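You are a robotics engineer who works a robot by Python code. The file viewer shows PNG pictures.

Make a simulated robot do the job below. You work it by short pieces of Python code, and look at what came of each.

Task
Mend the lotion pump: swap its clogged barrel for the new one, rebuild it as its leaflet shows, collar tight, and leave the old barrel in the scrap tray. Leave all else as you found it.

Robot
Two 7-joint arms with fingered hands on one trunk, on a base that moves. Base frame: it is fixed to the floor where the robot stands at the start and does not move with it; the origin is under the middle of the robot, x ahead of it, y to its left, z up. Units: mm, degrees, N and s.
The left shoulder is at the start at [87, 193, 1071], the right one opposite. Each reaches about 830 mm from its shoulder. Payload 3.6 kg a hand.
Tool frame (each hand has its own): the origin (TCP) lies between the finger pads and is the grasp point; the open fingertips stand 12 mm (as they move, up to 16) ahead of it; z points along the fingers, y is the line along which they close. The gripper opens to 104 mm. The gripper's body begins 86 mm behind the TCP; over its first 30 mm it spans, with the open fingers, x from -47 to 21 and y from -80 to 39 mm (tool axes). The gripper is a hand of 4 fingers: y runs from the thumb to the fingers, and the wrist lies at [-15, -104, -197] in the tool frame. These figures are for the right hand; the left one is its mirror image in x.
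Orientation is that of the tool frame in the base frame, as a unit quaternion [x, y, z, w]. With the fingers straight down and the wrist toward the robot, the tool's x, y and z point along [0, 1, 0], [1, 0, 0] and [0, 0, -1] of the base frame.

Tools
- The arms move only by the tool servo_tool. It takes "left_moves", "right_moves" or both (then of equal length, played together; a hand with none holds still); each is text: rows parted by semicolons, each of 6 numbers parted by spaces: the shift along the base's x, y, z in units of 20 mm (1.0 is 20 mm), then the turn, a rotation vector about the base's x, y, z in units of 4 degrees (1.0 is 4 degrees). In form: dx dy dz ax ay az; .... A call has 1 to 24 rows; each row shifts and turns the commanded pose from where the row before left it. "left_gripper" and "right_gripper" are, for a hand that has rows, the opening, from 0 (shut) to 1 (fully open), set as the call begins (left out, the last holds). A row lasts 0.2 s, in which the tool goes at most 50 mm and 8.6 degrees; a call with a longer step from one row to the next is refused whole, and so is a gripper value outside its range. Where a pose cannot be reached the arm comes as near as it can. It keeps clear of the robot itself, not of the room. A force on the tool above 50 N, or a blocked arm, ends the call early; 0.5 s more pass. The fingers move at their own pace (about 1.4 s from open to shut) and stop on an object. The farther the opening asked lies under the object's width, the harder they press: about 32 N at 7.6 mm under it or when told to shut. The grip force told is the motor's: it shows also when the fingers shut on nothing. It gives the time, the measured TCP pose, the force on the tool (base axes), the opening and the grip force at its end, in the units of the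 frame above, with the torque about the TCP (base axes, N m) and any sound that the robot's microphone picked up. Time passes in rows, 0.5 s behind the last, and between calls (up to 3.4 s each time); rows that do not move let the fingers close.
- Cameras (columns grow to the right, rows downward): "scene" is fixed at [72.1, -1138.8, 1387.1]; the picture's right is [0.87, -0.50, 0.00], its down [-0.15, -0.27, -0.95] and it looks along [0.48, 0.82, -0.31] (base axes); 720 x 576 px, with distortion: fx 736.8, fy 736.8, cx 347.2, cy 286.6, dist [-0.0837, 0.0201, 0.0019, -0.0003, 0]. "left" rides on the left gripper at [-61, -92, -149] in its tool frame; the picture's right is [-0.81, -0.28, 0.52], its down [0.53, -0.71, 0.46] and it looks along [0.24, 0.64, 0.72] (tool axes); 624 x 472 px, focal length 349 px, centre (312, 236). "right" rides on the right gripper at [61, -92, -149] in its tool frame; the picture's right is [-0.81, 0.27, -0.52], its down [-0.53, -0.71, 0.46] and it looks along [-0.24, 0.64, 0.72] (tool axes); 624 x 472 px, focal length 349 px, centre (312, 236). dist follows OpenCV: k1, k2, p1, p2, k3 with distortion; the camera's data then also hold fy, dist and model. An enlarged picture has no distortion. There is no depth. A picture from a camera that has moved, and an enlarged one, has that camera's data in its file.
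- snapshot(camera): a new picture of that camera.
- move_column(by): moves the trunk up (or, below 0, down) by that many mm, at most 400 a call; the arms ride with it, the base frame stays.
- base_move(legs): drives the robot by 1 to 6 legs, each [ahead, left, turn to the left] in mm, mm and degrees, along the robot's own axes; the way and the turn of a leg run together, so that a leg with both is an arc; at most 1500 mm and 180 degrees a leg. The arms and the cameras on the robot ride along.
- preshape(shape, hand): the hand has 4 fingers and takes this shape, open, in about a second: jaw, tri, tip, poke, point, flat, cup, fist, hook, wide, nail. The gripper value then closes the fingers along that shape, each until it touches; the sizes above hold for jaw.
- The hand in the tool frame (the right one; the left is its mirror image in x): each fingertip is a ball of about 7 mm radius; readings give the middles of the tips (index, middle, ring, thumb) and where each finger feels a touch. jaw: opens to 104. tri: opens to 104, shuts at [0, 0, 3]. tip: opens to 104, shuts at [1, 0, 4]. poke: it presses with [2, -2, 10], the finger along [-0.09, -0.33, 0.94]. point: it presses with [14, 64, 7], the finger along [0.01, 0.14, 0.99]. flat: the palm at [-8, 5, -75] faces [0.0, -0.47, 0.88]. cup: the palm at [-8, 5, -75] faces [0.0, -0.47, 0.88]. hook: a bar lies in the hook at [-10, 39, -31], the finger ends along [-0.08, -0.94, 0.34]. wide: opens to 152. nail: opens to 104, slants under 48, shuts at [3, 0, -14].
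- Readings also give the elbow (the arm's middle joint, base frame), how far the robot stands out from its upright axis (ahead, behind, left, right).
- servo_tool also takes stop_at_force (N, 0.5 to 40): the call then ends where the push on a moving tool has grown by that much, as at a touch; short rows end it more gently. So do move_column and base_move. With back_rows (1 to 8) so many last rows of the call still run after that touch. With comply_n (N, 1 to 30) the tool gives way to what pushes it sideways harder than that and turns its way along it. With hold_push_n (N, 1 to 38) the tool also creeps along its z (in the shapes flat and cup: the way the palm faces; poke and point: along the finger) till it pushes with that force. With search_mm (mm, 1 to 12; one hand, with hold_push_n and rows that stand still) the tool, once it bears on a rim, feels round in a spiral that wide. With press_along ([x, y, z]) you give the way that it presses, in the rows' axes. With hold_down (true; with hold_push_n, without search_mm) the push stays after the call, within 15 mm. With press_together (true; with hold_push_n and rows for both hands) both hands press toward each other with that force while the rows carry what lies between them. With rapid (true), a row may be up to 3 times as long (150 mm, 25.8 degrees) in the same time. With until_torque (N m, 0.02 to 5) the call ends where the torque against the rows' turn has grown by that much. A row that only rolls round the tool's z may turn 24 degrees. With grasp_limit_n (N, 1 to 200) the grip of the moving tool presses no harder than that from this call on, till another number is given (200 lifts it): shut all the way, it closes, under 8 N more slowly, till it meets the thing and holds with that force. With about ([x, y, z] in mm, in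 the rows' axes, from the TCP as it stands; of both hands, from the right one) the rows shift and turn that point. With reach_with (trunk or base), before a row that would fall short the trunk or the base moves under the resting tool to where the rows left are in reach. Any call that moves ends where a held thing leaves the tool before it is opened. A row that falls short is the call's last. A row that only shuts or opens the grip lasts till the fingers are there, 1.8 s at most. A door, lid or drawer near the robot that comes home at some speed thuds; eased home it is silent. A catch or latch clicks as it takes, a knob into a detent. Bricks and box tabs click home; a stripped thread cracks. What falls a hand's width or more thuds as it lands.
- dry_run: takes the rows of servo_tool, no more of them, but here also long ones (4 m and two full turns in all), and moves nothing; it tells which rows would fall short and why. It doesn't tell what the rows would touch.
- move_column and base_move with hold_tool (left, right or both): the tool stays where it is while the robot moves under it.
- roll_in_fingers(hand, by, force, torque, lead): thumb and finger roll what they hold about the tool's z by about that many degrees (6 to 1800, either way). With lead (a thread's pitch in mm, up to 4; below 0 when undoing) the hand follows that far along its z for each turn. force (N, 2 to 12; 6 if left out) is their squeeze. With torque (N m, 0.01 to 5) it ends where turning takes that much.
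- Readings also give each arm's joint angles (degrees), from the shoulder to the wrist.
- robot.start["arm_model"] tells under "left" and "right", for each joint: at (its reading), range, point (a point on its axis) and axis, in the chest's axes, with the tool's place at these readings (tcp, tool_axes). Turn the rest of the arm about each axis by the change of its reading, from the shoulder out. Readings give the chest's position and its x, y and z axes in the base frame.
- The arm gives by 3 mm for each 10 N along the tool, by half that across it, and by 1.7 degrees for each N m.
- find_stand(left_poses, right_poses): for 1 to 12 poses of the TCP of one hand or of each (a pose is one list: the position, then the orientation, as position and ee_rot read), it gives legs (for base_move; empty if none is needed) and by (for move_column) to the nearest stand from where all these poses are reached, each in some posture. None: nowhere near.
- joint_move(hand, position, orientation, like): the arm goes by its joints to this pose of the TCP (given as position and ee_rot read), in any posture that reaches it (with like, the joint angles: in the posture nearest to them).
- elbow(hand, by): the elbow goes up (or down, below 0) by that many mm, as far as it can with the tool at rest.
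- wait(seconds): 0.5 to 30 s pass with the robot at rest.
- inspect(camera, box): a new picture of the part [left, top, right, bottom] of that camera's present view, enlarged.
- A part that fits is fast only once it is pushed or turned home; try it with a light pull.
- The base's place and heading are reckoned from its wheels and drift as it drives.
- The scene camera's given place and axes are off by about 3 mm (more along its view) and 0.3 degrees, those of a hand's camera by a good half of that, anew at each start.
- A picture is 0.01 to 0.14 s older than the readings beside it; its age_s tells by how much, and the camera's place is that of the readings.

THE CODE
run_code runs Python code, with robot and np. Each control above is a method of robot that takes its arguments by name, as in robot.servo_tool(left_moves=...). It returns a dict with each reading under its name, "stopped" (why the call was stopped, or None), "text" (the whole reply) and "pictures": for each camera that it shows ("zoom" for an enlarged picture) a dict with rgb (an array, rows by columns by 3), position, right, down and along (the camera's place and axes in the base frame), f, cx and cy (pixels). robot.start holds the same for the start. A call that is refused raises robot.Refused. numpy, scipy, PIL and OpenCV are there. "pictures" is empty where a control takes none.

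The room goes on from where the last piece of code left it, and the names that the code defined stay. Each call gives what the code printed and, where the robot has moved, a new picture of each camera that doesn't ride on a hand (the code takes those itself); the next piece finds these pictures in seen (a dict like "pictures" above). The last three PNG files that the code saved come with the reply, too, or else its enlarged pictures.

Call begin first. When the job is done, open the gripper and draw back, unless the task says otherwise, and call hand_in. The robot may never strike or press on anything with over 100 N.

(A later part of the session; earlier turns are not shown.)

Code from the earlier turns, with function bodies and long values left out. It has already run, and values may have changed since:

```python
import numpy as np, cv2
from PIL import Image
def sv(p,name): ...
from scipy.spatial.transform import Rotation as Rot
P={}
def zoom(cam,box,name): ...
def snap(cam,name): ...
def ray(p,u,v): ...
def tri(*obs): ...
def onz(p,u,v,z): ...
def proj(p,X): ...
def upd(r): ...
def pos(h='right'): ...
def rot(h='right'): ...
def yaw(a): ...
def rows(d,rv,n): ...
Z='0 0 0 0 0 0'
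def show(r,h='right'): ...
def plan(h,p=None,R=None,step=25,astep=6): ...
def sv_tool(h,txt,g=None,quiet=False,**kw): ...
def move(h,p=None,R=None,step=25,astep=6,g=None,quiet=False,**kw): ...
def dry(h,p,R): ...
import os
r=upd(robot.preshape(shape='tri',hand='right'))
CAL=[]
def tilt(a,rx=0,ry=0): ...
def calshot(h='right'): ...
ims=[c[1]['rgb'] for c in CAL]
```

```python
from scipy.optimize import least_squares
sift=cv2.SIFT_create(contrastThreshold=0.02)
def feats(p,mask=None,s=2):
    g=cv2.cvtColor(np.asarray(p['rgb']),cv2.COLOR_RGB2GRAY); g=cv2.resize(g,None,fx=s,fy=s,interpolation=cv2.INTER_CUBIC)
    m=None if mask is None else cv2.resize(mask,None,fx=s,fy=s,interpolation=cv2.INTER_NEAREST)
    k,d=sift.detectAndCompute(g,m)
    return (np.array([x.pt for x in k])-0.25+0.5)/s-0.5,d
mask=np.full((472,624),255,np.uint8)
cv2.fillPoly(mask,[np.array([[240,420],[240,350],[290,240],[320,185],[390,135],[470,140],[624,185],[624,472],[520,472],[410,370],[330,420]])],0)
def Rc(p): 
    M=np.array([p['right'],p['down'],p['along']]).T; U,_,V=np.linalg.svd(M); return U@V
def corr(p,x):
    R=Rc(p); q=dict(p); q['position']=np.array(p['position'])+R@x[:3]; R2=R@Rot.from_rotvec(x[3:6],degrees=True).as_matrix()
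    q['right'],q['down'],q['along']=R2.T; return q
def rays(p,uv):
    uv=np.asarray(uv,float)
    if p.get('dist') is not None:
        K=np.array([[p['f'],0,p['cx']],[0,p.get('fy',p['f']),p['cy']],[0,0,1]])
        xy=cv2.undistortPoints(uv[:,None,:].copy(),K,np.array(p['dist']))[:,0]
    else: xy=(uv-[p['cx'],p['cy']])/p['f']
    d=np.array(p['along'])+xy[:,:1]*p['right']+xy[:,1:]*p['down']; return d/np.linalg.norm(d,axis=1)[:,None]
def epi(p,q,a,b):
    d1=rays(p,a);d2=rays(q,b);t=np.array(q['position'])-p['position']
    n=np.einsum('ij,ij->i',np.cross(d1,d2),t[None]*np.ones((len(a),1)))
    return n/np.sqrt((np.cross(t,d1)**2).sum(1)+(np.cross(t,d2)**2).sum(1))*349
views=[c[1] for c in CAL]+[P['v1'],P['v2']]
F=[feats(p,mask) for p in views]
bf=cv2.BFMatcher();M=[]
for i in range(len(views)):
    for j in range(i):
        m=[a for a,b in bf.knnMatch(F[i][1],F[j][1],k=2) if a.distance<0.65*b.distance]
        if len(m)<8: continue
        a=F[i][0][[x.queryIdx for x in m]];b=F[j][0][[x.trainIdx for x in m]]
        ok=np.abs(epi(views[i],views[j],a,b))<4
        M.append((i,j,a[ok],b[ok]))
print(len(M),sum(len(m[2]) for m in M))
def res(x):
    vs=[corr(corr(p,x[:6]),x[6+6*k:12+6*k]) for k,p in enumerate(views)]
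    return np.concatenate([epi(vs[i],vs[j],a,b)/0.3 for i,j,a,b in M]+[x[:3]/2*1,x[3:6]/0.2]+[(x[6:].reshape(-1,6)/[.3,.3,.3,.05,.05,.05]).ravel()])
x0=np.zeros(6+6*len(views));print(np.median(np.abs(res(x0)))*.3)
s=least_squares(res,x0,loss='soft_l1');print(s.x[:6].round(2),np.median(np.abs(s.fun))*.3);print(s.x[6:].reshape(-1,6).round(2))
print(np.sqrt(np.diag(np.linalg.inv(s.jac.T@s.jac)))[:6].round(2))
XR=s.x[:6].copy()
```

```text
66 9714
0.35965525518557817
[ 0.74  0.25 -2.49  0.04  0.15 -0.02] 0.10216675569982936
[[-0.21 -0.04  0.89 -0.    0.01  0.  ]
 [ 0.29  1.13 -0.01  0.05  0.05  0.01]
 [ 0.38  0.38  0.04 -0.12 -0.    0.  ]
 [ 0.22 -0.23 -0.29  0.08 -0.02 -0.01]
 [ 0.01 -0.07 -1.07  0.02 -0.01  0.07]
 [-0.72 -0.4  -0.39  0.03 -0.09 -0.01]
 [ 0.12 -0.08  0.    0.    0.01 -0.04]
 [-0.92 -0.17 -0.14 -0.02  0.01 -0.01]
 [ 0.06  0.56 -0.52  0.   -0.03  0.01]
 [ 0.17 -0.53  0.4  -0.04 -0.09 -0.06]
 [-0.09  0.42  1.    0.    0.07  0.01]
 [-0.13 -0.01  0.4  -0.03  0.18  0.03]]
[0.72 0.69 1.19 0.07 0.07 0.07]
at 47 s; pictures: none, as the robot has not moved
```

```python
from scipy.ndimage import map_coordinates,gaussian_filter
VS=[corr(corr(p,s.x[:6]),s.x[6+6*k:12+6*k]) for k,p in enumerate(views)]
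def circ(c,r,n=48,ax=None):
    t=np.linspace(0,2*np.pi,n,endpoint=False); 
    return np.array(c,float)+r*np.stack([np.cos(t),np.sin(t),0*t],1)
def fitcirc(vs,c,r,w=(4,3,2,1.5,1.5),masks=None,fixr=False,fixz=False):
    x=np.array(list(c)+[r],float); x00=x.copy()
    ims=[gaussian_filter(np.asarray(p['rgb']).astype(float),(0.7,0.7,0)) for p in vs]
    for W in w:
        obs=[]
        for k,(p,im) in enumerate(zip(vs,ims)):
            u=proj(p,circ(x[:3],x[3])); t=np.roll(u,-1,0)-np.roll(u,1,0); n=np.stack([t[:,1],-t[:,0]],1); n/=np.linalg.norm(n,axis=1)[:,None]
            o=np.arange(-W-.5,W+.51,0.1); S=u[:,None]+n[:,None]*o[None,:,None]
            val=np.stack([map_coordinates(im[...,ch],[S[...,1],S[...,0]],order=1,mode='nearest') for ch in range(3)],-1)
            g=np.linalg.norm(val[:,10:]-val[:,:-10],axis=2); oo=o[5:-5]; i=g.argmax(1)
            ok=(i>0)&(i<len(oo)-1)&(g.max(1)>6)&(u[:,0]>3)&(u[:,1]>3)&(u[:,0]<im.shape[1]-3)&(u[:,1]<im.shape[0]-3)
            if masks is not None: ok&=masks[np.clip(u[:,1].astype(int),0,471),np.clip(u[:,0].astype(int),0,623)]>0
            obs.append((u+n*oo[i][:,None],n,ok))
        def f(y): return np.concatenate([(((proj(p,circ(y[:3],y[3]))-e)*n).sum(1))[ok] for p,(e,n,ok) in zip(vs,obs)]+[[(y[3]-x00[3])*(100 if fixr else 0),(y[2]-x00[2])*(100 if fixz else 0)]])
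        ss=least_squares(f,x,loss='cauchy',f_scale=0.4); x=ss.x
    return x.round(2),round(float(np.median(np.abs(ss.fun))),2),len(ss.fun)
def crop(p,c,circs,half=28,out=300):
    u=proj(p,c); sc=p['f']/((np.array(c)-p['position'])@p['along']); k=out/(2*half*sc)
    A=np.array([[k,0,out/2-k*u[0]],[0,k,out/2-k*u[1]]]); im=cv2.warpAffine(np.asarray(p['rgb']),A,(out,out),flags=cv2.INTER_CUBIC)
    for x in circs:
        for q in proj(p,circ(x[:3],x[3],36))@A[:,:2].T+A[:,2]: cv2.circle(im,(int(round(q[0])),int(round(q[1]))),1,(255,0,0),-1)
    return im
# manual seeds from the mosaic
print(tri((VS[0],174,266),(VS[1],718-624,349),(VS[2],1438-1248,247),(VS[5],1390-1248,825-472),(VS[6],193,1267-944),(VS[8],1420-1248,1145-944)))
print(tri((VS[0],278,190),(VS[1],807-624,175),(VS[2],1474-1248,137),(VS[5],1364-1248,632-472),(VS[6],98,1103-944)))
print(tri((VS[0],290,229),(VS[1],838-624,213),(VS[2],1502-1248,171),(VS[5],1412-1248,661-472),(VS[6],149,1123-944)))
print(tri((VS[0],276,302),(VS[1],849-624,289),(VS[2],1507-1248,244),(VS[5],1445-1248,725-472),(VS[6],187,1177-944)))
print(tri((VS[0],290,334),(VS[1],874-624,314),(VS[2],1530-1248,267),(VS[5],1478-1248,739-472),(VS[6],219,1182-944)))
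```

```text
(array([ 572.4, -268.3,  992.6]), [1.1, 0.6, 0.9, 0.4, 1.1, 2.2])
(array([ 745.1, -184.6,  923.6]), [0.5, 0.9, 1.8, 0.3, 1.5])
(array([ 744.2, -232.2,  914.2]), [1.3, 0.4, 0.4, 0.3, 0.5])
(array([ 741.4, -294.4,  821.9]), [1.0, 0.1, 0.4, 1.0, 0.4])
(array([ 743.6, -339.3,  817. ]), [1.6, 1.3, 0.7, 0.4, 1.3])
at 47 s; pictures: none, as the robot has not moved
```

```python
C={}
for nm,c,r_,w in [('head',(572.4,-268.3,992.6),13,(3,2,1.5,1.5)),('bar_in',(744,-185,925),7.5,(2.5,2,1.5,1)),('hole',(744,-232,914),10.5,(3,2,1.5,1)),('ring_in',(743,-294,819),7.8,(2,2,1.5,1)),('collar',(572,-268,945),20.5,(3,2,1.5,1))]:
    C[nm],e,n=fitcirc(VS,c,r_,w,mask); print(nm,C[nm],e,n)
C['peg']=np.array([743.6,-339.3,817,4.5])
Image.fromarray(np.vstack([np.hstack([crop(VS[k],C[nm][:3],[C[nm]],half=30 if nm in('head','collar') else 20) for k in (0,1,3,5,6,8)]) for nm in C])).save('a.png')
```

```text
head [ 573.   -268.99  992.61   13.79] 0.37 542
bar_in [ 743.52 -186.58  927.42    8.36] 0.2 530
hole [ 743.61 -232.42  914.62   12.46] 0.1 515
ring_in [ 743.45 -294.3   818.66    8.73] 0.2 443
collar [ 573.5  -268.96  945.81   20.65] 0.28 374
at 47 s; pictures: a.png
```

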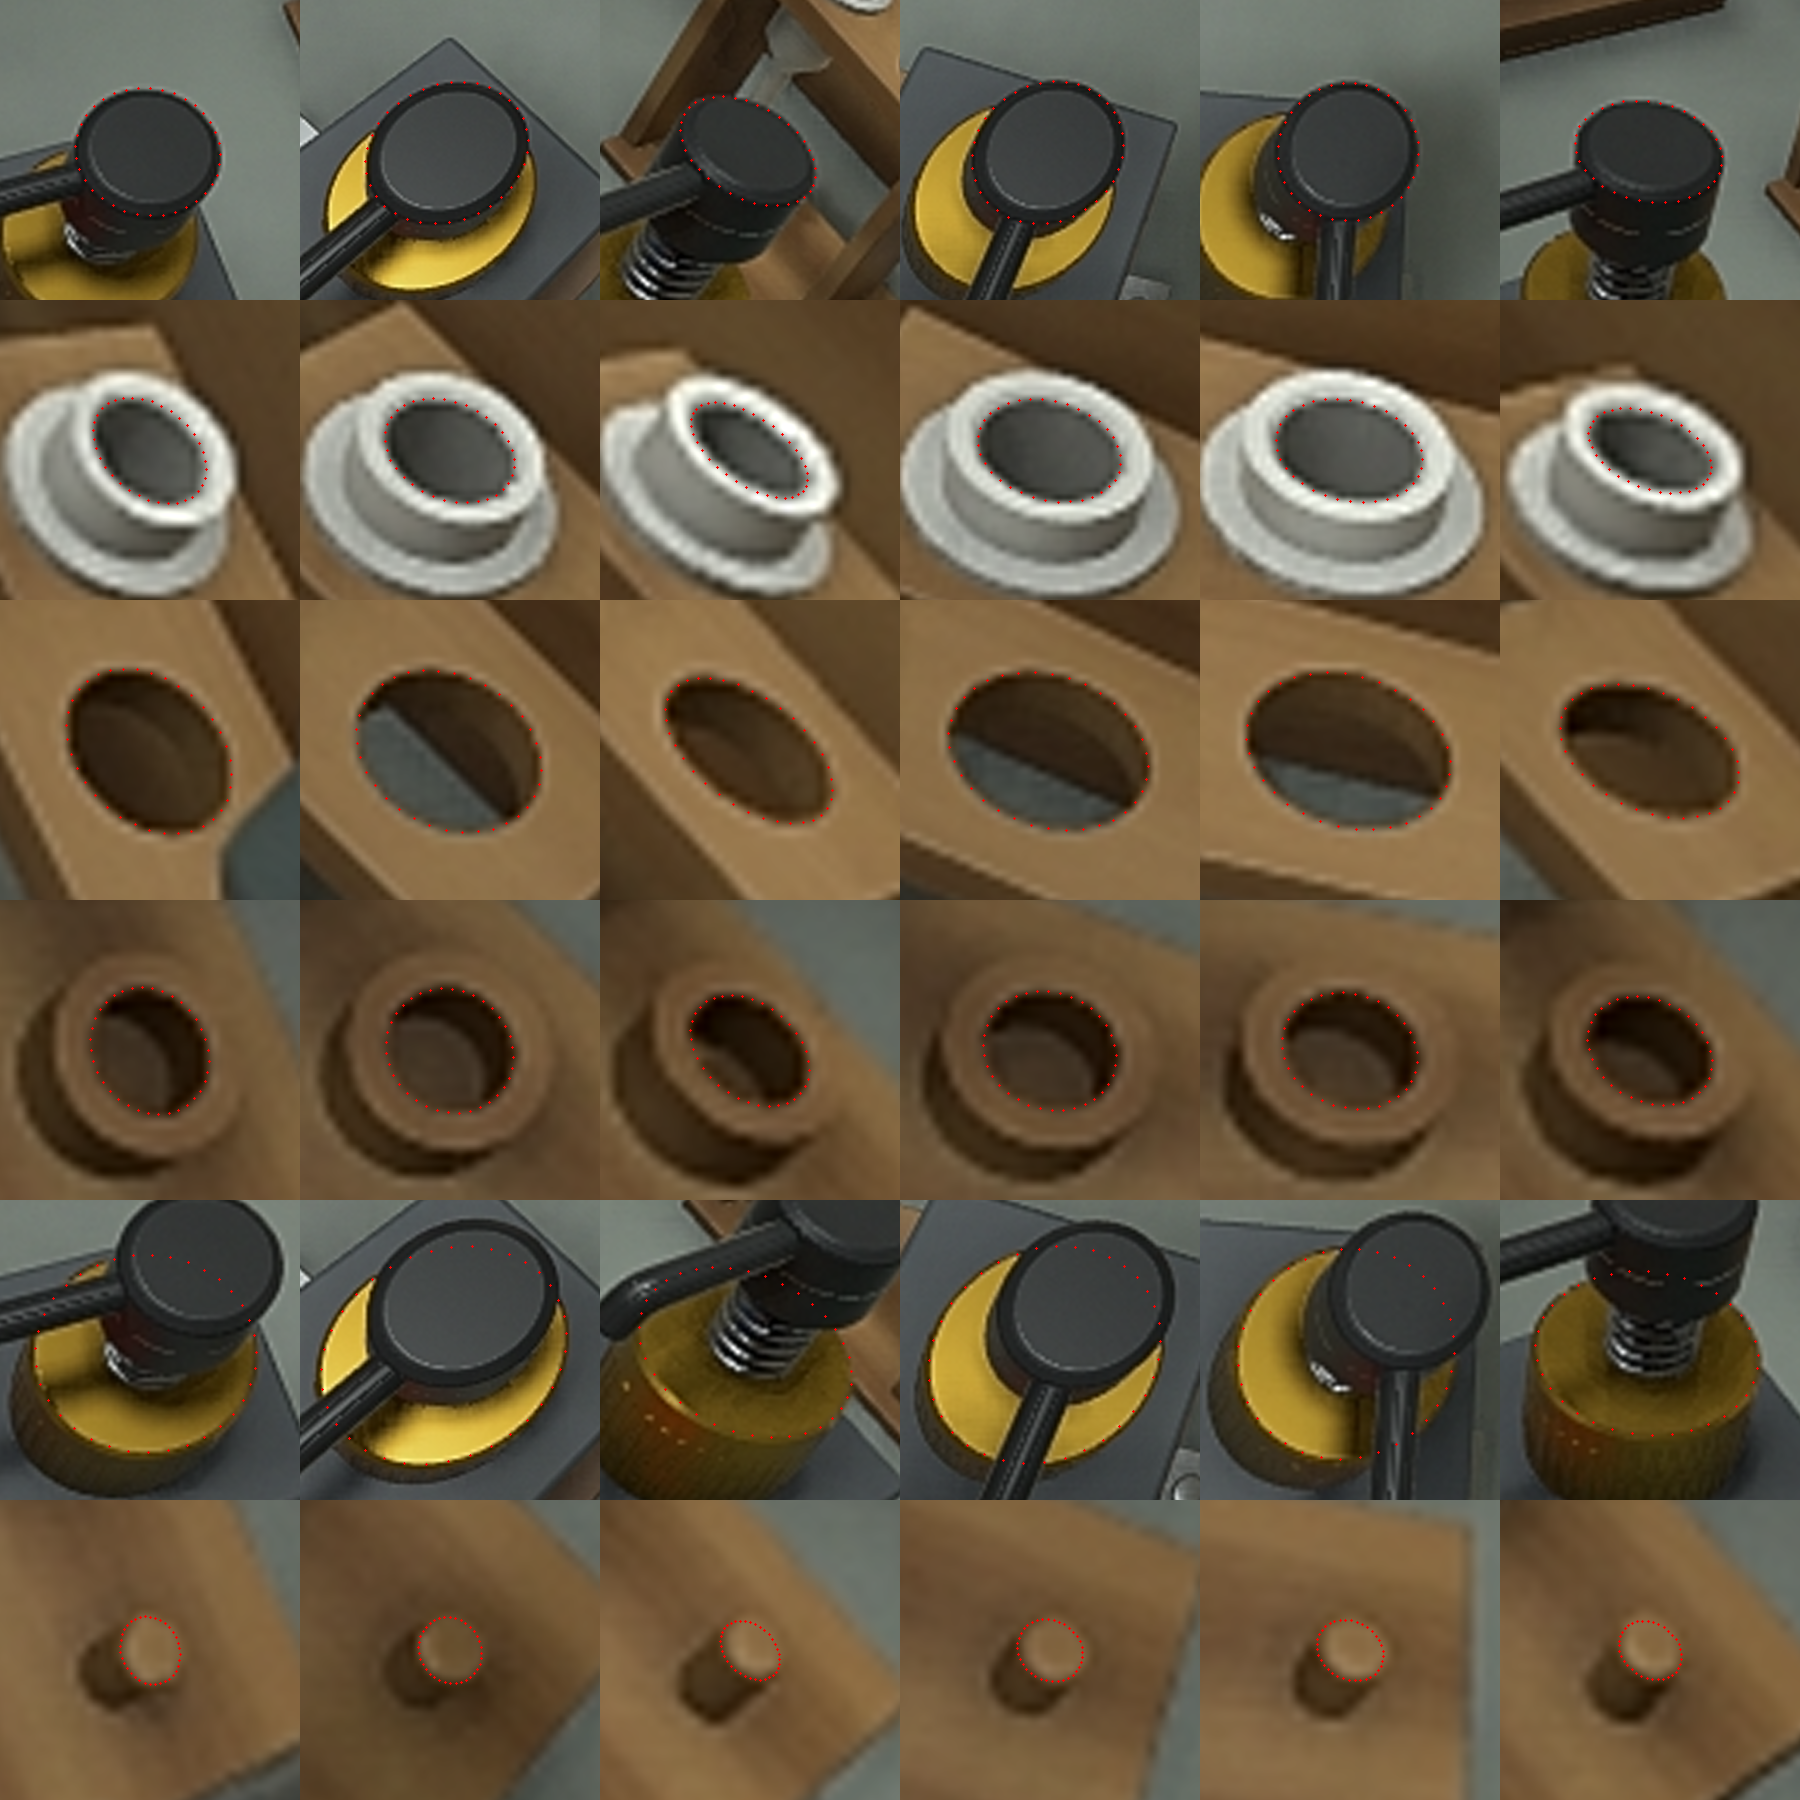

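```python
AX=np.array([573.3,-269.0])
r=move('left',(480,-35,1045),tilt(-15,0,-15))
print(r['left_joint angles'])
r=sv_tool('left',Z+';'+Z,quiet=True)
p=snap('left','l1')
def zat(cam,c,half,name,raw=False):
    p=robot.snapshot(camera=cam)['pictures'][cam]; q=corr(p,XC[cam])
    u=proj(q,c); sc=q['f']/((np.array(c)-q['position'])@q['along']); H,W=p['rgb'].shape[:2]
    hh=half*sc; hw=hh*W/H
    cx=np.clip(u[0],hw,W-hw);cy=np.clip(u[1],hh,H-hh)
    z=robot.inspect(camera=cam,box=[int(round(max(0,cx-hw))),int(round(max(0,cy-hh))),int(round(min(W,cx+hw))),int(round(min(H,cy+hh)))])['pictures']['zoom']
    P[name+'_raw']=z; P[name]=corr(z,XC[cam]); return P[name]
XC={'right':XR,'left':np.zeros(6),'scene':np.zeros(6)}
a=zat('left',(573,-269,955),60,'la');b=zat('left',(743,-260,870),100,'lb')
Image.fromarray(np.hstack([a['rgb'],b['rgb']])).save('a.png')
a=zat('scene',(573,-269,955),65,'sa');b=zat('scene',(743,-260,870),90,'sb')
Image.fromarray(np.hstack([a['rgb'],b['rgb']])).save('b.png')
```

```text
left t 48.0 pos [480.8, -34.8, 1043.6] rv [  2. -15. -15.] F [0.6, 0.3, 0.5] T [-0.02, -0.01, -0.01] open 103.7 gF 0.1 stop None {}
[139.7, 22.7, -75.2, 122.2, 60.9, -97.1, 78.8]
at 49 s; pictures: scene, l1.png, a.png, b.png
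```

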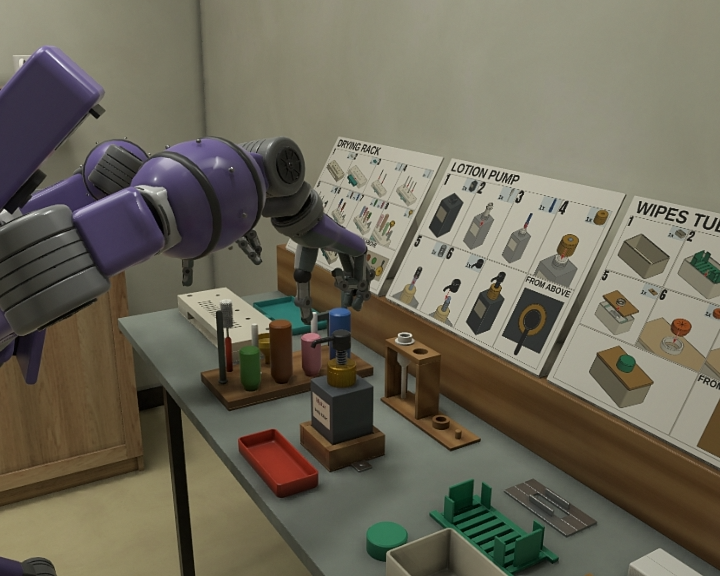

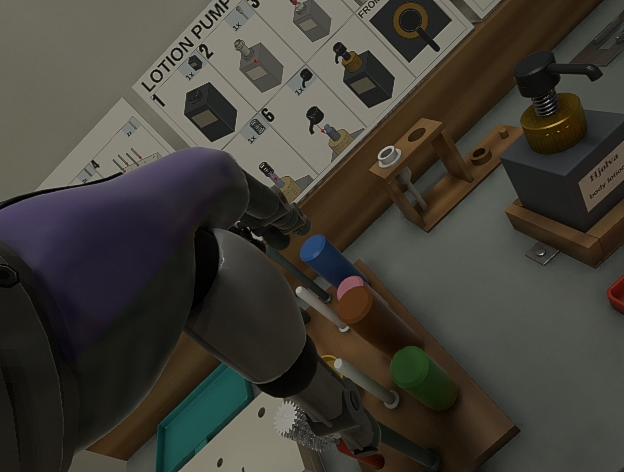

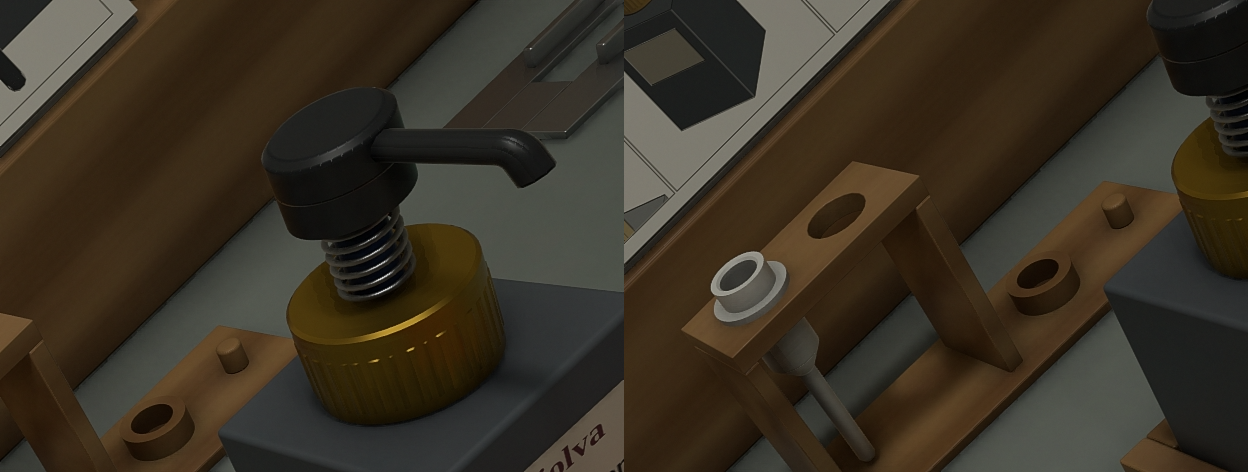

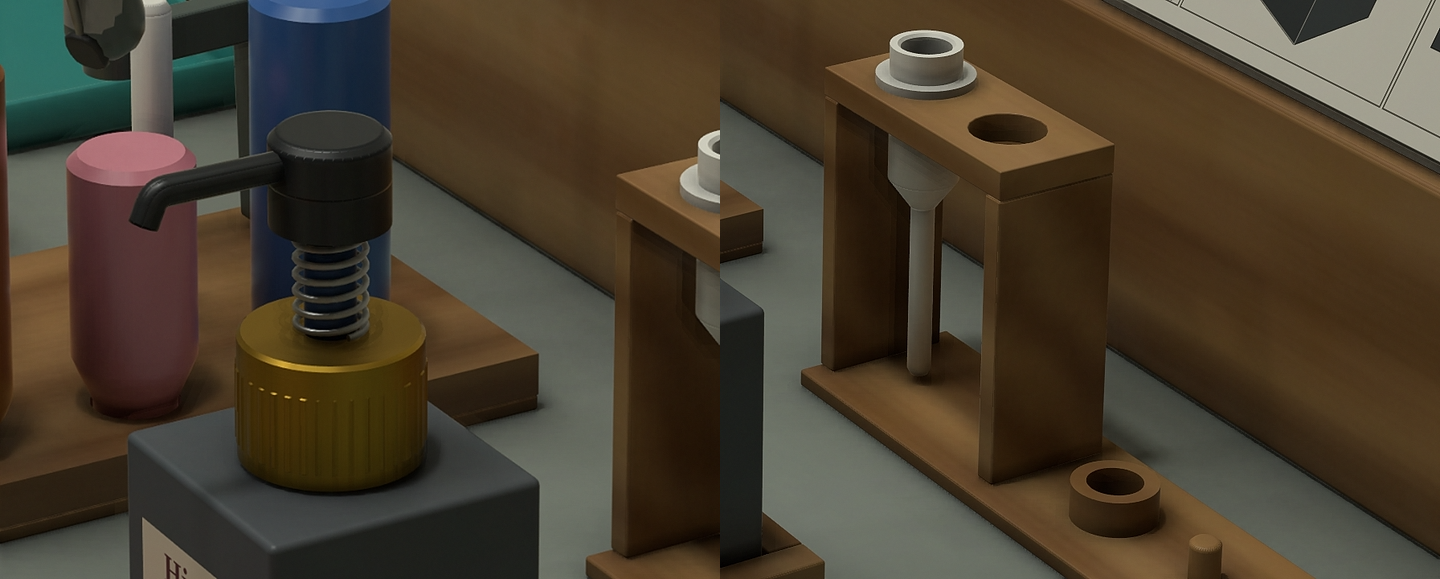

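```python
def fitcam(cam,obs,sp,sr):
    def f(x):
        return np.concatenate([(proj(corr(P[n+'_raw'],x),X)-uv)/1.5 for n,X,uv in obs]+[x[:3]/sp,x[3:]/sr])
    s_=least_squares(f,np.zeros(6)); print(cam,s_.x.round(2),(s_.fun[:-6]*1.5).round(1)); XC[cam]=s_.x
HT=(573.0,-269,994.5);CT=(573.5,-269,946.5)
fitcam('left',[('la',HT,(328,125)),('la',C['ring_in'][:3],(152.5,419)),('lb',C['bar_in'][:3],(736.5-624,272)),('lb',C['hole'][:3],(836.5-624,215.5)),('lb',C['ring_in'][:3],(1037.5-624,273)),('lb',(743.5,-339.3,818.5),(1114-624,202))],2.5,0.25)
fitcam('scene',[('sa',HT,(329.5,129)),('sa',CT,(331,331)),('sb',C['bar_in'][:3],(926.5-720,43)),('sb',C['hole'][:3],(1007.5-720,128.5)),('sb',C['ring_in'][:3],(1115-720,481)),('sb',(743.5,-339.3,818.5),(1205-720,541))],4,0.4)
def upright(p,c,hw=40,hh=50,k=6,gain=1.0,grid=True):
    c=np.array(c,float); d=c-p['position']; d[2]=0; d/=np.linalg.norm(d); e=np.array([d[1],-d[0],0])
    a,b=np.meshgrid(np.arange(-hw*k,hw*k+1)/k,np.arange(hh*k,-hh*k-1,-1)/k)
    u=proj(p,c+a[...,None]*e+b[...,None]*np.array([0,0,1.])).astype(np.float32)
    im=cv2.remap(np.asarray(p['rgb']),u[...,0],u[...,1],cv2.INTER_CUBIC)
    im=(255*(im/255.)**(0.7)*gain).clip(0,255).astype(np.uint8)
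    if grid:
        for y in range(0,im.shape[0],8): im[y:y+3,hw*k]=(255,0,0)
        for z in range(int(np.ceil((c[2]-hh)/10)*10),int(c[2]+hh)+1,10):
            y=int(round((c[2]+hh-z)*k)); cv2.line(im,(0,y),(12,y),(255,255,0),1); cv2.putText(im,str(z),(14,y+4),0,0.4,(255,255,0),1); cv2.line(im,(hw*k-4,y),(hw*k+4,y),(255,255,0),1)
        for x in range(-(hw//5)*5,hw+1,5): cv2.line(im,(int((x+hw)*k),0),(int((x+hw)*k),12 if x%10==0 else 6),(255,255,0),1)
        cv2.putText(im,'right=(%.2f,%.2f) k=%g'%(e[0],e[1],k),(50,im.shape[0]-6),0,0.45,(255,255,255),1)
    return im
def look(c,hw=40,hh=50,k=6,cams=('scene','left','right'),name='a',half=None):
    ims=[]
    for cam in cams:
        try:
            p=zat(cam,c,half or max(hw,hh)*(1.0 if cam=='scene' else 1.1),'k_'+cam); ims.append(upright(p,c,hw,hh,k))
        except Exception as ex: print(cam,ex)
    Image.fromarray(np.hstack(ims)).save(name+'.png')
look((*AX,955))
```

```text
left [-0.6  -5.21  1.45 -0.13  0.27 -0.22] [-1.2 -1.2 -0.4  0.1  2.   1.   0.3 -0.7  0.4  1.  -0.3 -0. ]
scene [ 2.71 -4.31  2.48 -0.15  0.27  0.29] [-0.7  1.5  1.  -3.2 -0.9  1.9 -0.3  0.1 -0.1 -0.9  0.9  1.1]
at 49 s; pictures: a.png
```

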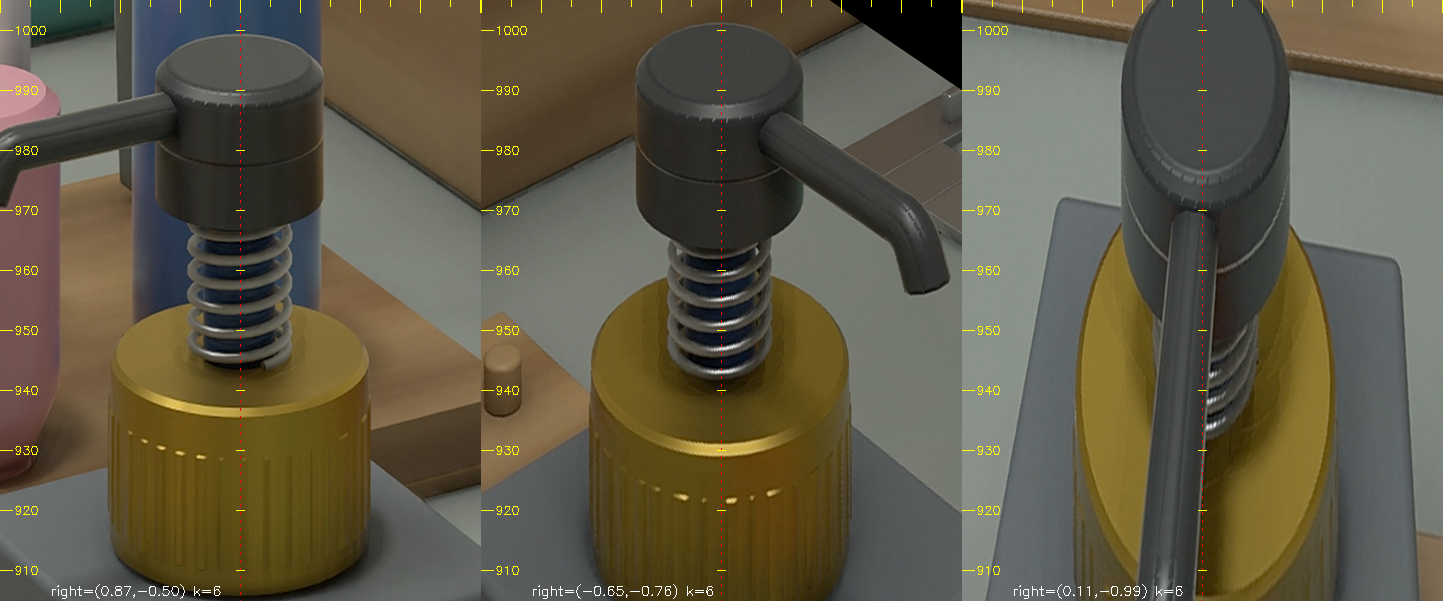

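```python
def goto(p,R=None,h='right',tol=0.6,n=3,**kw):
    r=move(h,p,R,quiet=True,**kw)
    for i in range(n):
        if r['stopped']: break
        e=np.array(p)-pos(h); ea=np.zeros(3) if R is None else (R*rot(h).inv()).as_rotvec(degrees=True)
        if np.linalg.norm(e)<tol and np.linalg.norm(ea)<0.35: break
        r=sv_tool(h,rows(e,ea,1)+';'+Z,quiet=True)
    show(r,h); return r
goto((*AX,1045),yaw(52),g=0.5)
r=goto((*AX,987),yaw(52),step=10)
print(r['right_fingertips'],r['right_joint angles'])
look((*AX,985),hw=45,hh=50,k=5)
```

```text
right t 51.9 pos [574.5, -268.2, 1043.5] rv [ 0.4 -0.1 51.7] F [-0.1, 0.1, 0.0] T [0.02, 0.0, 0.01] open 51.6 gF 0.1 stop None {}
right t 55.5 pos [573.4, -269.4, 986.4] rv [ 0.1  0.3 52.2] F [0.1, -0.8, -0.3] T [-0.01, -0.01, -0.01] open 51.6 gF 0.0 stop None {}
[[8.4, 33.1, 3.8], [-9.5, 33.3, 3.2], [-25.1, -6.4, -55.2], [-0.4, -32.8, 2.5]] [-13.6, 123.8, 50.1, 85.7, 133.4, -57.9, -37.2]
at 56 s; pictures: scene, a.png
```

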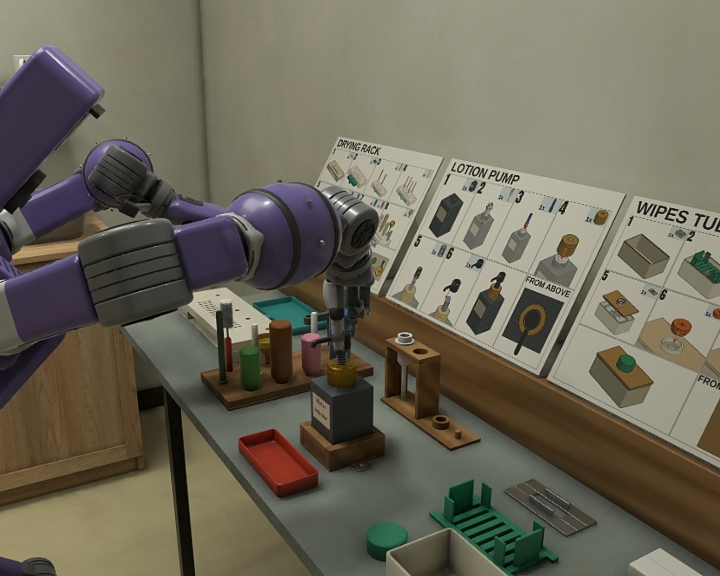

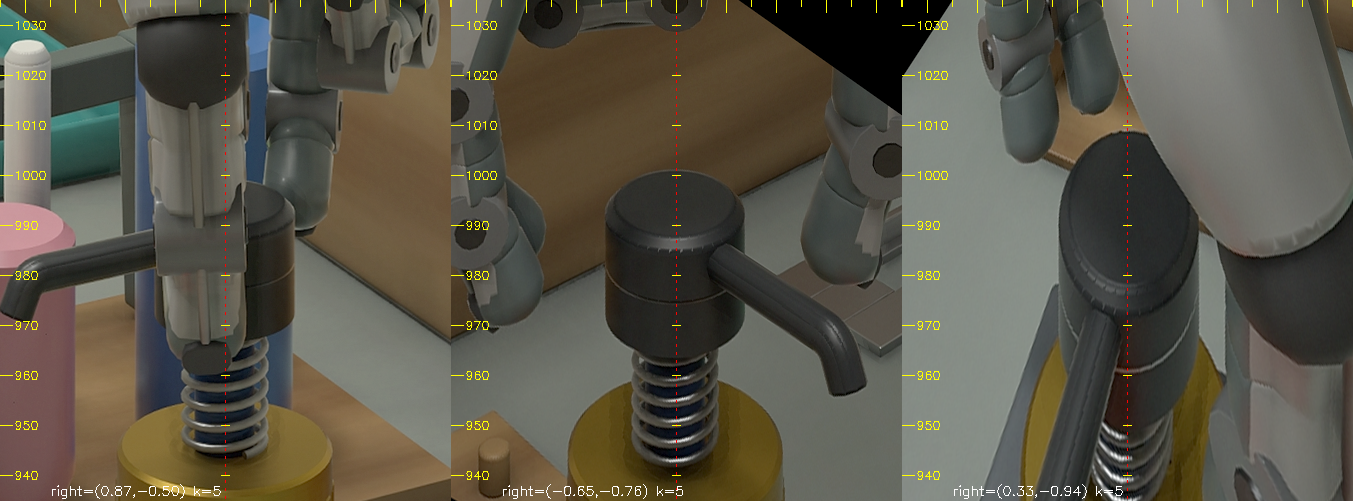

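```python
def grip(g,n=6,h='right',**kw):
    r=sv_tool(h,';'.join([Z]*n),g=g,**kw); print('  tips',r[h+'_fingertips']); return r
r=grip(0.33,4)
r=grip(0.0,8,grasp_limit_n=20)
print(r['text'])
look((*AX,975),hw=45,hh=50,k=5)
```

```text
right t 57.3 pos [573.4, -269.5, 986.4] rv [ 0.1  0.1 52.2] F [0.4, -1.0, 0.1] T [0.01, -0.04, 0.0] open 35.4 gF 0.0 stop None {}
  tips [[9.8, 24.3, 4.7], [-8.4, 24.6, 4.0], [-25.1, -6.4, -55.2], [-0.1, -25.7, 3.0]]
right t 59.6 pos [573.2, -269.5, 986.3] rv [ 0.1  0.3 52.2] F [-1.2, 0.1, 0.8] T [-0.02, 0.0, -0.02] open 20.0 gF 19.7 stop None {'right_touch': [[6.7, 15.7, 3.8], [-6.3, 13.1, 4.3], None, [0.1, -11.9, 4.3]]}
  tips [[9.4, 17.9, 3.9], [-8.8, 17.1, 4.3], [-24.7, -4.3, -65.8], [0.3, -17.0, 2.5]]
clock: 59.6
left_position: [480.6, -34.8, 1043.8]
left_ee_rot: [0.787, 0.603, 0.103, 0.08]
left_force: [-0.1, -0.3, -0.3]
left_mean force: [0.05, -0.03, -0.03]
left_ft_torque: [0.0, 0.01, 0.0]
left_opening: 103.7
left_gripper_force: 0.0
left_shape: jaw
left_fingertips: [[-5.7, 57.4, 3.5], [10.9, 59.4, 4.3], [28.3, 60.0, -0.1], [0.2, -59.0, 1.6]]
left_joint angles: [139.7, 22.7, -75.2, 122.1, 61.0, -97.2, 78.8]
left_elbow: [374.9, 288.2, 1150.8]
right_position: [573.2, -269.5, 986.3]
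right_ee_rot: [0.324, 0.946, -0.001, -0.002]
right_force: [-1.2, 0.1, 0.8]
right_mean force: [-0.09, -0.03, 0.07]
right_ft_torque: [-0.02, 0.0, -0.02]
right_opening: 20.0
right_gripper_force: 19.7
right_shape: tri
right_fingertips: [[9.4, 17.9, 3.9], [-8.8, 17.1, 4.3], [-24.7, -4.3, -65.8], [0.3, -17.0, 2.5]]
right_touch: [[6.7, 15.7, 3.8], [-6.3, 13.1, 4.3], -, [0.1, -11.9, 4.3]]
right_joint angles: [-13.6, 123.8, 50.1, 85.7, 133.4, -57.9, -37.2]
right_elbow: [243.1, -439.0, 1181.2]
right joints allow a turn about the tool's z of: [140.0, -70.0]
trunk travel left (down, up): [-294.0, 242.0]
robot x, y, heading: [1.4, -6.6, -0.3]
stands out: [629.0, 285.0, 350.0, 512.0]
chest position: [71.4, -0.4, 1075.7]
chest axes: [[0.8238, 0.0, -0.5668], [0.0, 1.0, 0.0], [0.5668, 0.0, 0.8238]]
at 60 s; pictures: scene, a.png
```

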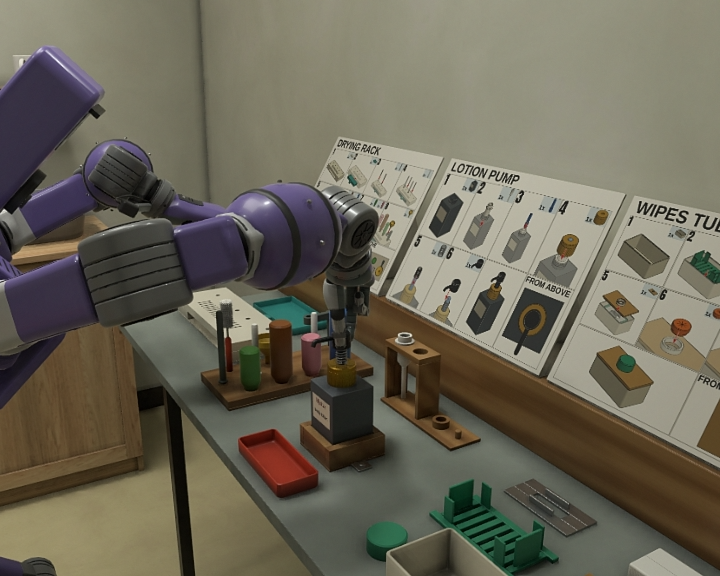

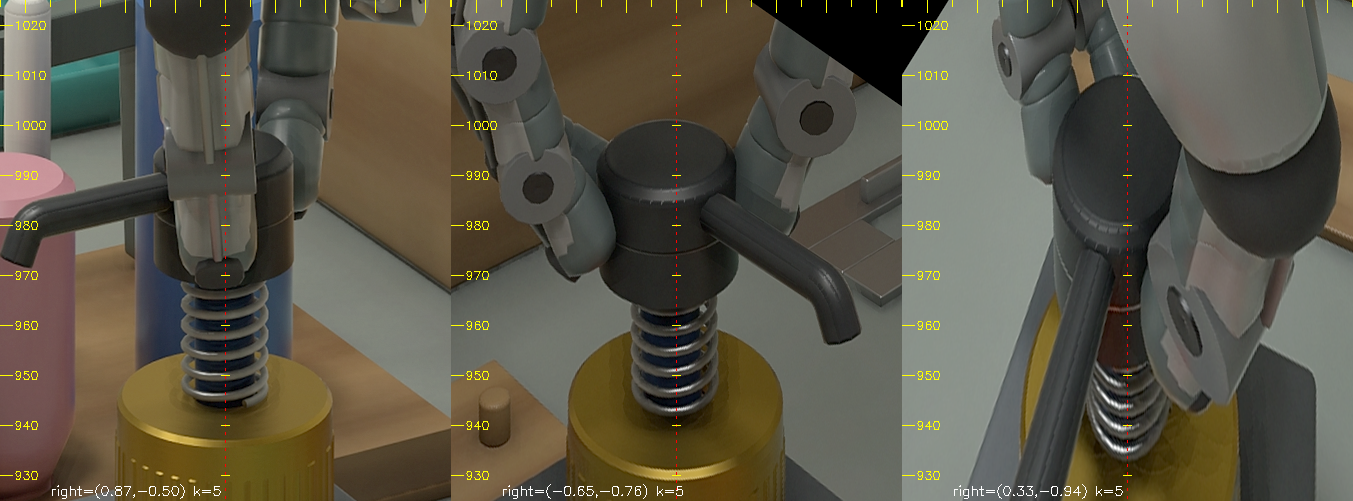

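```python
def rel(d,n=1,h='right',rv=(0,0,0),hold=2,**kw):
    return sv_tool(h,rows(d,rv,n)+(';'+Z)*hold,**kw)
def mf(r,h='right'): return r.get(h+'_mean force')
ty=rot().apply([0,1,0])
r=rel(-1.4*ty); print(mf(r))
for i in range(3):
    r=rel((0,0,2),2,hold=3); print(mf(r))
look((*AX,950),hw=45,hh=60,k=5,cams=('scene','left'))
```

```text
right t 60.3 pos [571.1, -269.2, 986.3] rv [ 0.1  0.1 52.2] F [0.2, -0.3, 1.7] T [0.02, 0.0, -0.02] open 19.6 gF 20.3 stop None {'right_touch': [[7.5, 14.9, 4.4], [-6.7, 12.8, 3.5], None, [-0.1, -11.8, 3.9]]}
[-0.22, 0.03, 0.52]
right t 61.4 pos [572.4, -270.2, 987.5] rv [ 0.1  0.1 52.2] F [-0.5, 0.7, -1.2] T [0.04, 0.02, 0.05] open 19.6 gF 20.1 stop None {'right_touch': [[6.0, 14.6, 3.6], [-7.2, 12.1, 2.8], None, [-0.1, -12.2, 4.3]]}
[-0.29, -0.26, -0.08]
right t 62.5 pos [571.0, -270.3, 989.7] rv [ 0.1  0.1 52.2] F [-0.1, 1.0, -0.1] T [0.05, 0.01, -0.01] open 19.5 gF 20.7 stop None {'right_touch': [[6.9, 15.2, 4.3], [-7.2, 12.7, 4.2], None, [-0.1, -12.0, 3.9]]}
[-0.27, 0.26, -0.28]
right t 63.6 pos [571.4, -269.8, 990.1] rv [ 0.1  0.3 52.2] F [0.6, -0.6, -4.3] T [-0.01, 0.03, -0.01] open 19.1 gF 20.1 stop None {'right_touch': [[6.6, 14.5, 3.4], [-5.3, 12.9, 4.1], None, [-0.1, -11.4, 3.9]]}
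[0.35, -0.05, -3.64]
at 64 s; pictures: scene, a.png
```

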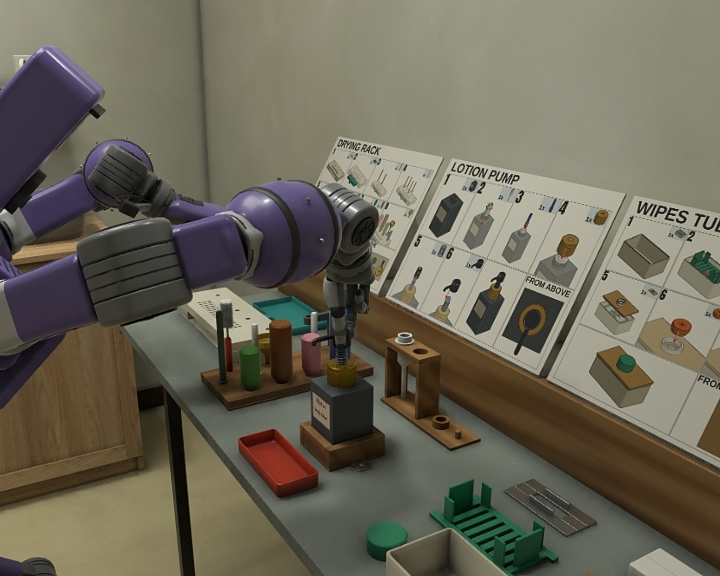

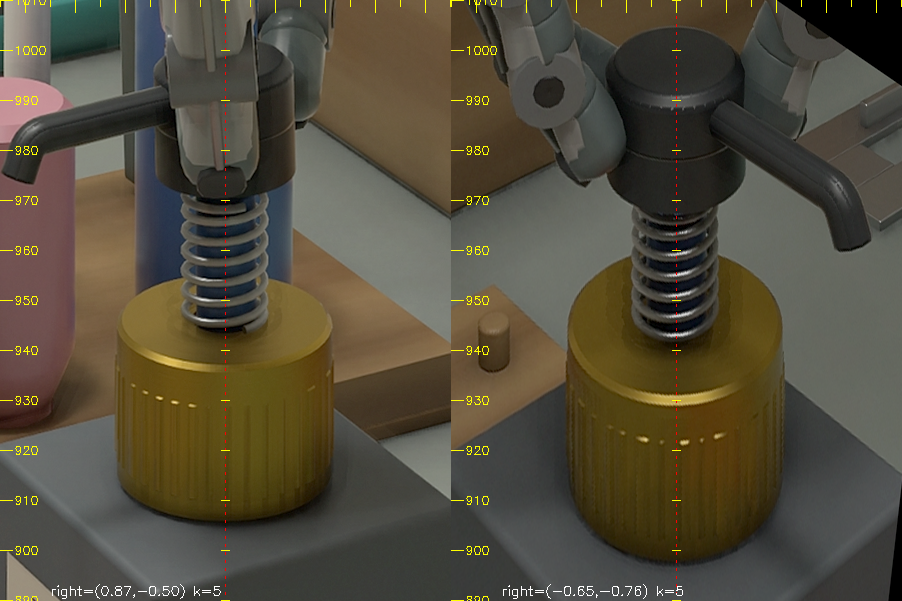

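```python
for i in range(2):
    r=rel((0,0,1.5),2,hold=3); print(mf(r))
look((*AX,950),hw=45,hh=60,k=5,cams=('scene','left'))
```

```text
right t 64.9 pos [571.5, -271.0, 992.0] rv [ 0.   0.3 51.9] F [-0.3, -0.2, -4.4] T [0.0, 0.04, 0.02] open 19.0 gF 20.0 stop None {'right_touch': [[7.1, 14.1, 3.6], [-5.8, 12.8, 3.8], None, [0.1, -12.3, 3.0]]}
[0.42, -0.56, -5.14]
right t 65.9 pos [571.3, -270.7, 993.0] rv [ 0.2  0.2 52.1] F [1.5, -0.5, -5.6] T [0.03, -0.01, 0.03] open 19.0 gF 19.7 stop None {'right_touch': [[7.6, 14.0, 3.8], [-5.7, 13.4, 3.6], None, [-0.3, -11.8, 2.4]]}
[0.6, -0.69, -5.48]
at 66 s; pictures: scene, a.png
```

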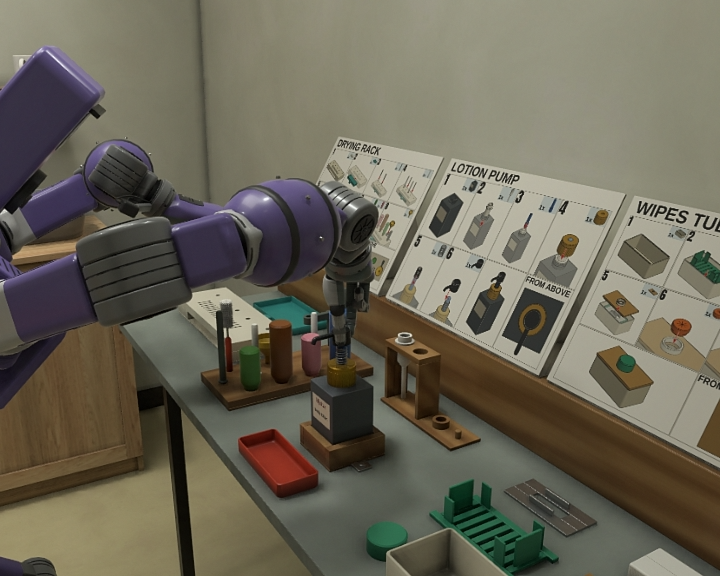

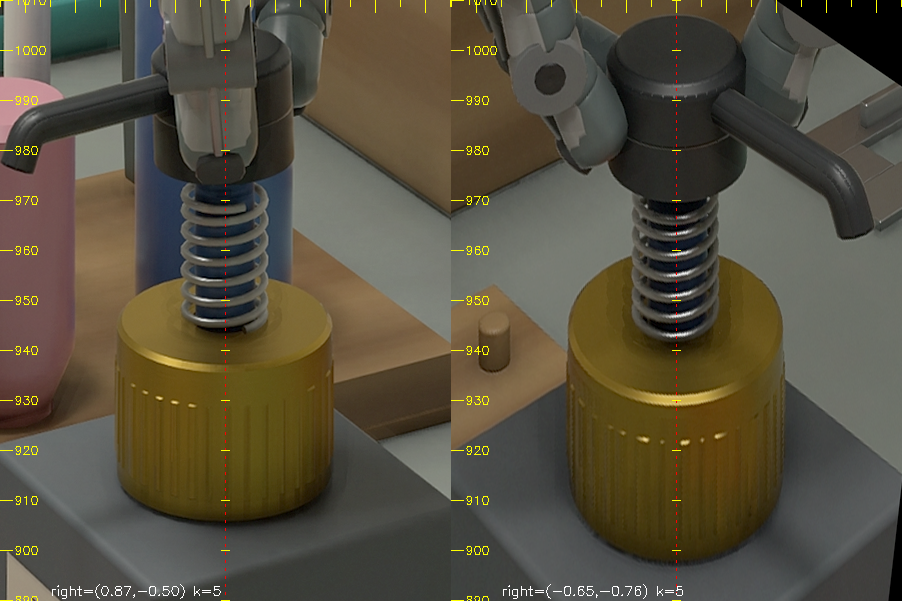

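```python
for i in range(4):
    r=rel((0,0,2.5),3,hold=2); print(mf(r))
look((*AX,960),hw=45,hh=60,k=5,cams=('scene','left'))
```

```text
right t 67.0 pos [572.6, -270.6, 997.6] rv [ 0.2  0.2 52.1] F [-0.4, -0.4, -0.1] T [-0.04, 0.0, 0.03] open 19.1 gF 19.9 stop None {'right_touch': [[7.7, 13.7, 4.1], [-5.9, 13.8, 4.7], None, [-0.4, -12.3, 4.5]], 'heard': 'pop'}
[0.21, 0.09, -0.53]
right t 68.1 pos [572.1, -269.2, 999.4] rv [ 0.2  0.2 52.1] F [0.1, 0.3, 0.6] T [-0.01, 0.01, 0.0] open 19.7 gF 20.3 stop None {'right_touch': [[6.8, 13.7, 4.0], [-5.9, 11.9, 4.7], None, [0.2, -12.3, 3.6]]}
[0.21, -0.19, 0.02]
right t 69.2 pos [572.2, -269.1, 1002.5] rv [ 0.2  0.2 52.1] F [0.2, 0.7, 0.1] T [0.01, -0.03, -0.04] open 19.7 gF 20.3 stop None {'right_touch': [[6.0, 13.7, 4.1], [-5.6, 13.0, 4.3], None, [0.3, -11.9, 4.0]]}
[-0.13, -0.04, 0.26]
right t 70.3 pos [572.8, -269.3, 1005.0] rv [ 0.2  0.2 52.1] F [-0.2, 0.0, -0.1] T [0.0, 0.04, 0.0] open 19.7 gF 20.0 stop None {'right_touch': [[6.7, 13.9, 3.8], [-6.0, 12.9, 4.6], None, [-0.1, -11.4, 4.0]]}
[0.15, 0.16, 0.41]
at 70 s; pictures: scene, a.png
```

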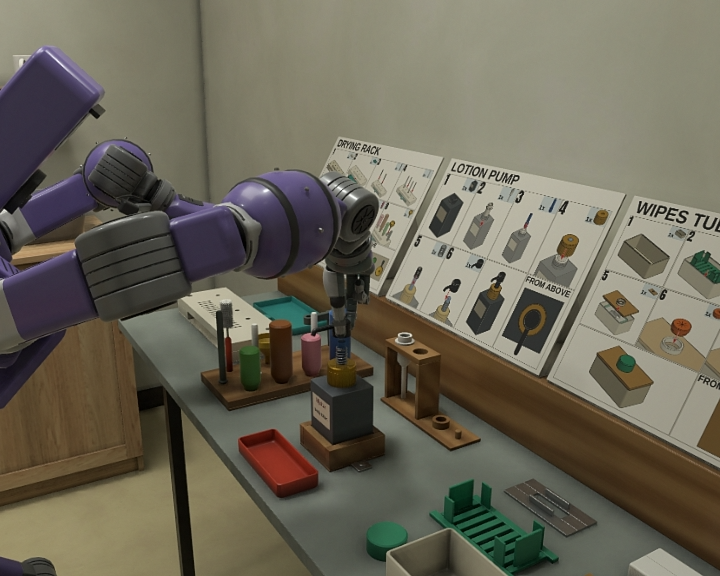

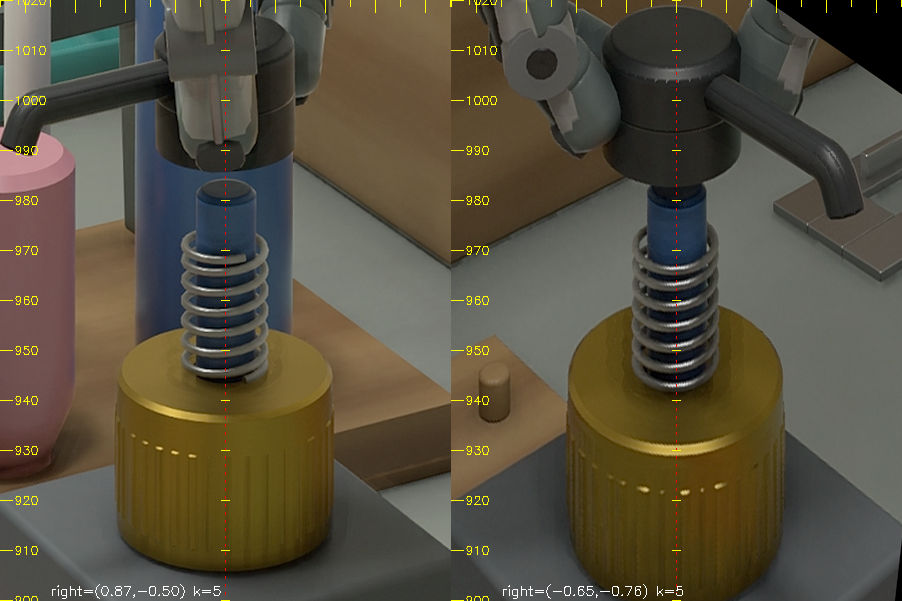

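```python
r=move('right',(590,-330,1040),yaw(52))
def topmap(p,z,x0=400,x1=850,y0=-600,y1=-50,k=1.5):
    xs,ys=np.meshgrid(np.arange(x1,x0,-1/k),np.arange(y1,y0,-1/k),indexing='ij')
    u=proj(p,np.stack([xs,ys,0*xs+z],-1)).astype(np.float32)
    im=cv2.remap(np.asarray(p['rgb']),u[...,0],u[...,1],cv2.INTER_CUBIC)
    for x in range(int(np.ceil(x0/50)*50),x1,50):
        cv2.putText(im,str(x),(0,int((x1-x)*k)+4),0,0.4,(255,255,0),1)
        for y in range(int(np.ceil(y0/50)*50),y1,50): cv2.circle(im,(int((y1-y)*k),int((x1-x)*k)),2,(255,255,0),-1)
    for y in range(int(np.ceil(y0/50)*50),y1,50): cv2.putText(im,str(y),(int((y1-y)*k)-15,12),0,0.4,(255,255,0),1)
    return im
ps=corr(robot.snapshot(camera='scene')['pictures']['scene'],XC['scene'])
Image.fromarray(np.hstack([topmap(ps,799),topmap(VS[6],799)])).save('a.png')
```

```text
right t 71.3 pos [588.7, -330.8, 1040.2] rv [-0.3 -0.2 52.1] F [-0.3, 0.7, 0.5] T [-0.01, 0.0, 0.01] open 19.7 gF 19.9 stop None {'right_touch': [[5.6, 14.4, 3.4], [-5.4, 13.4, 4.8], None, [-0.4, -12.2, 4.3]]}
at 71 s; pictures: scene, a.png
```

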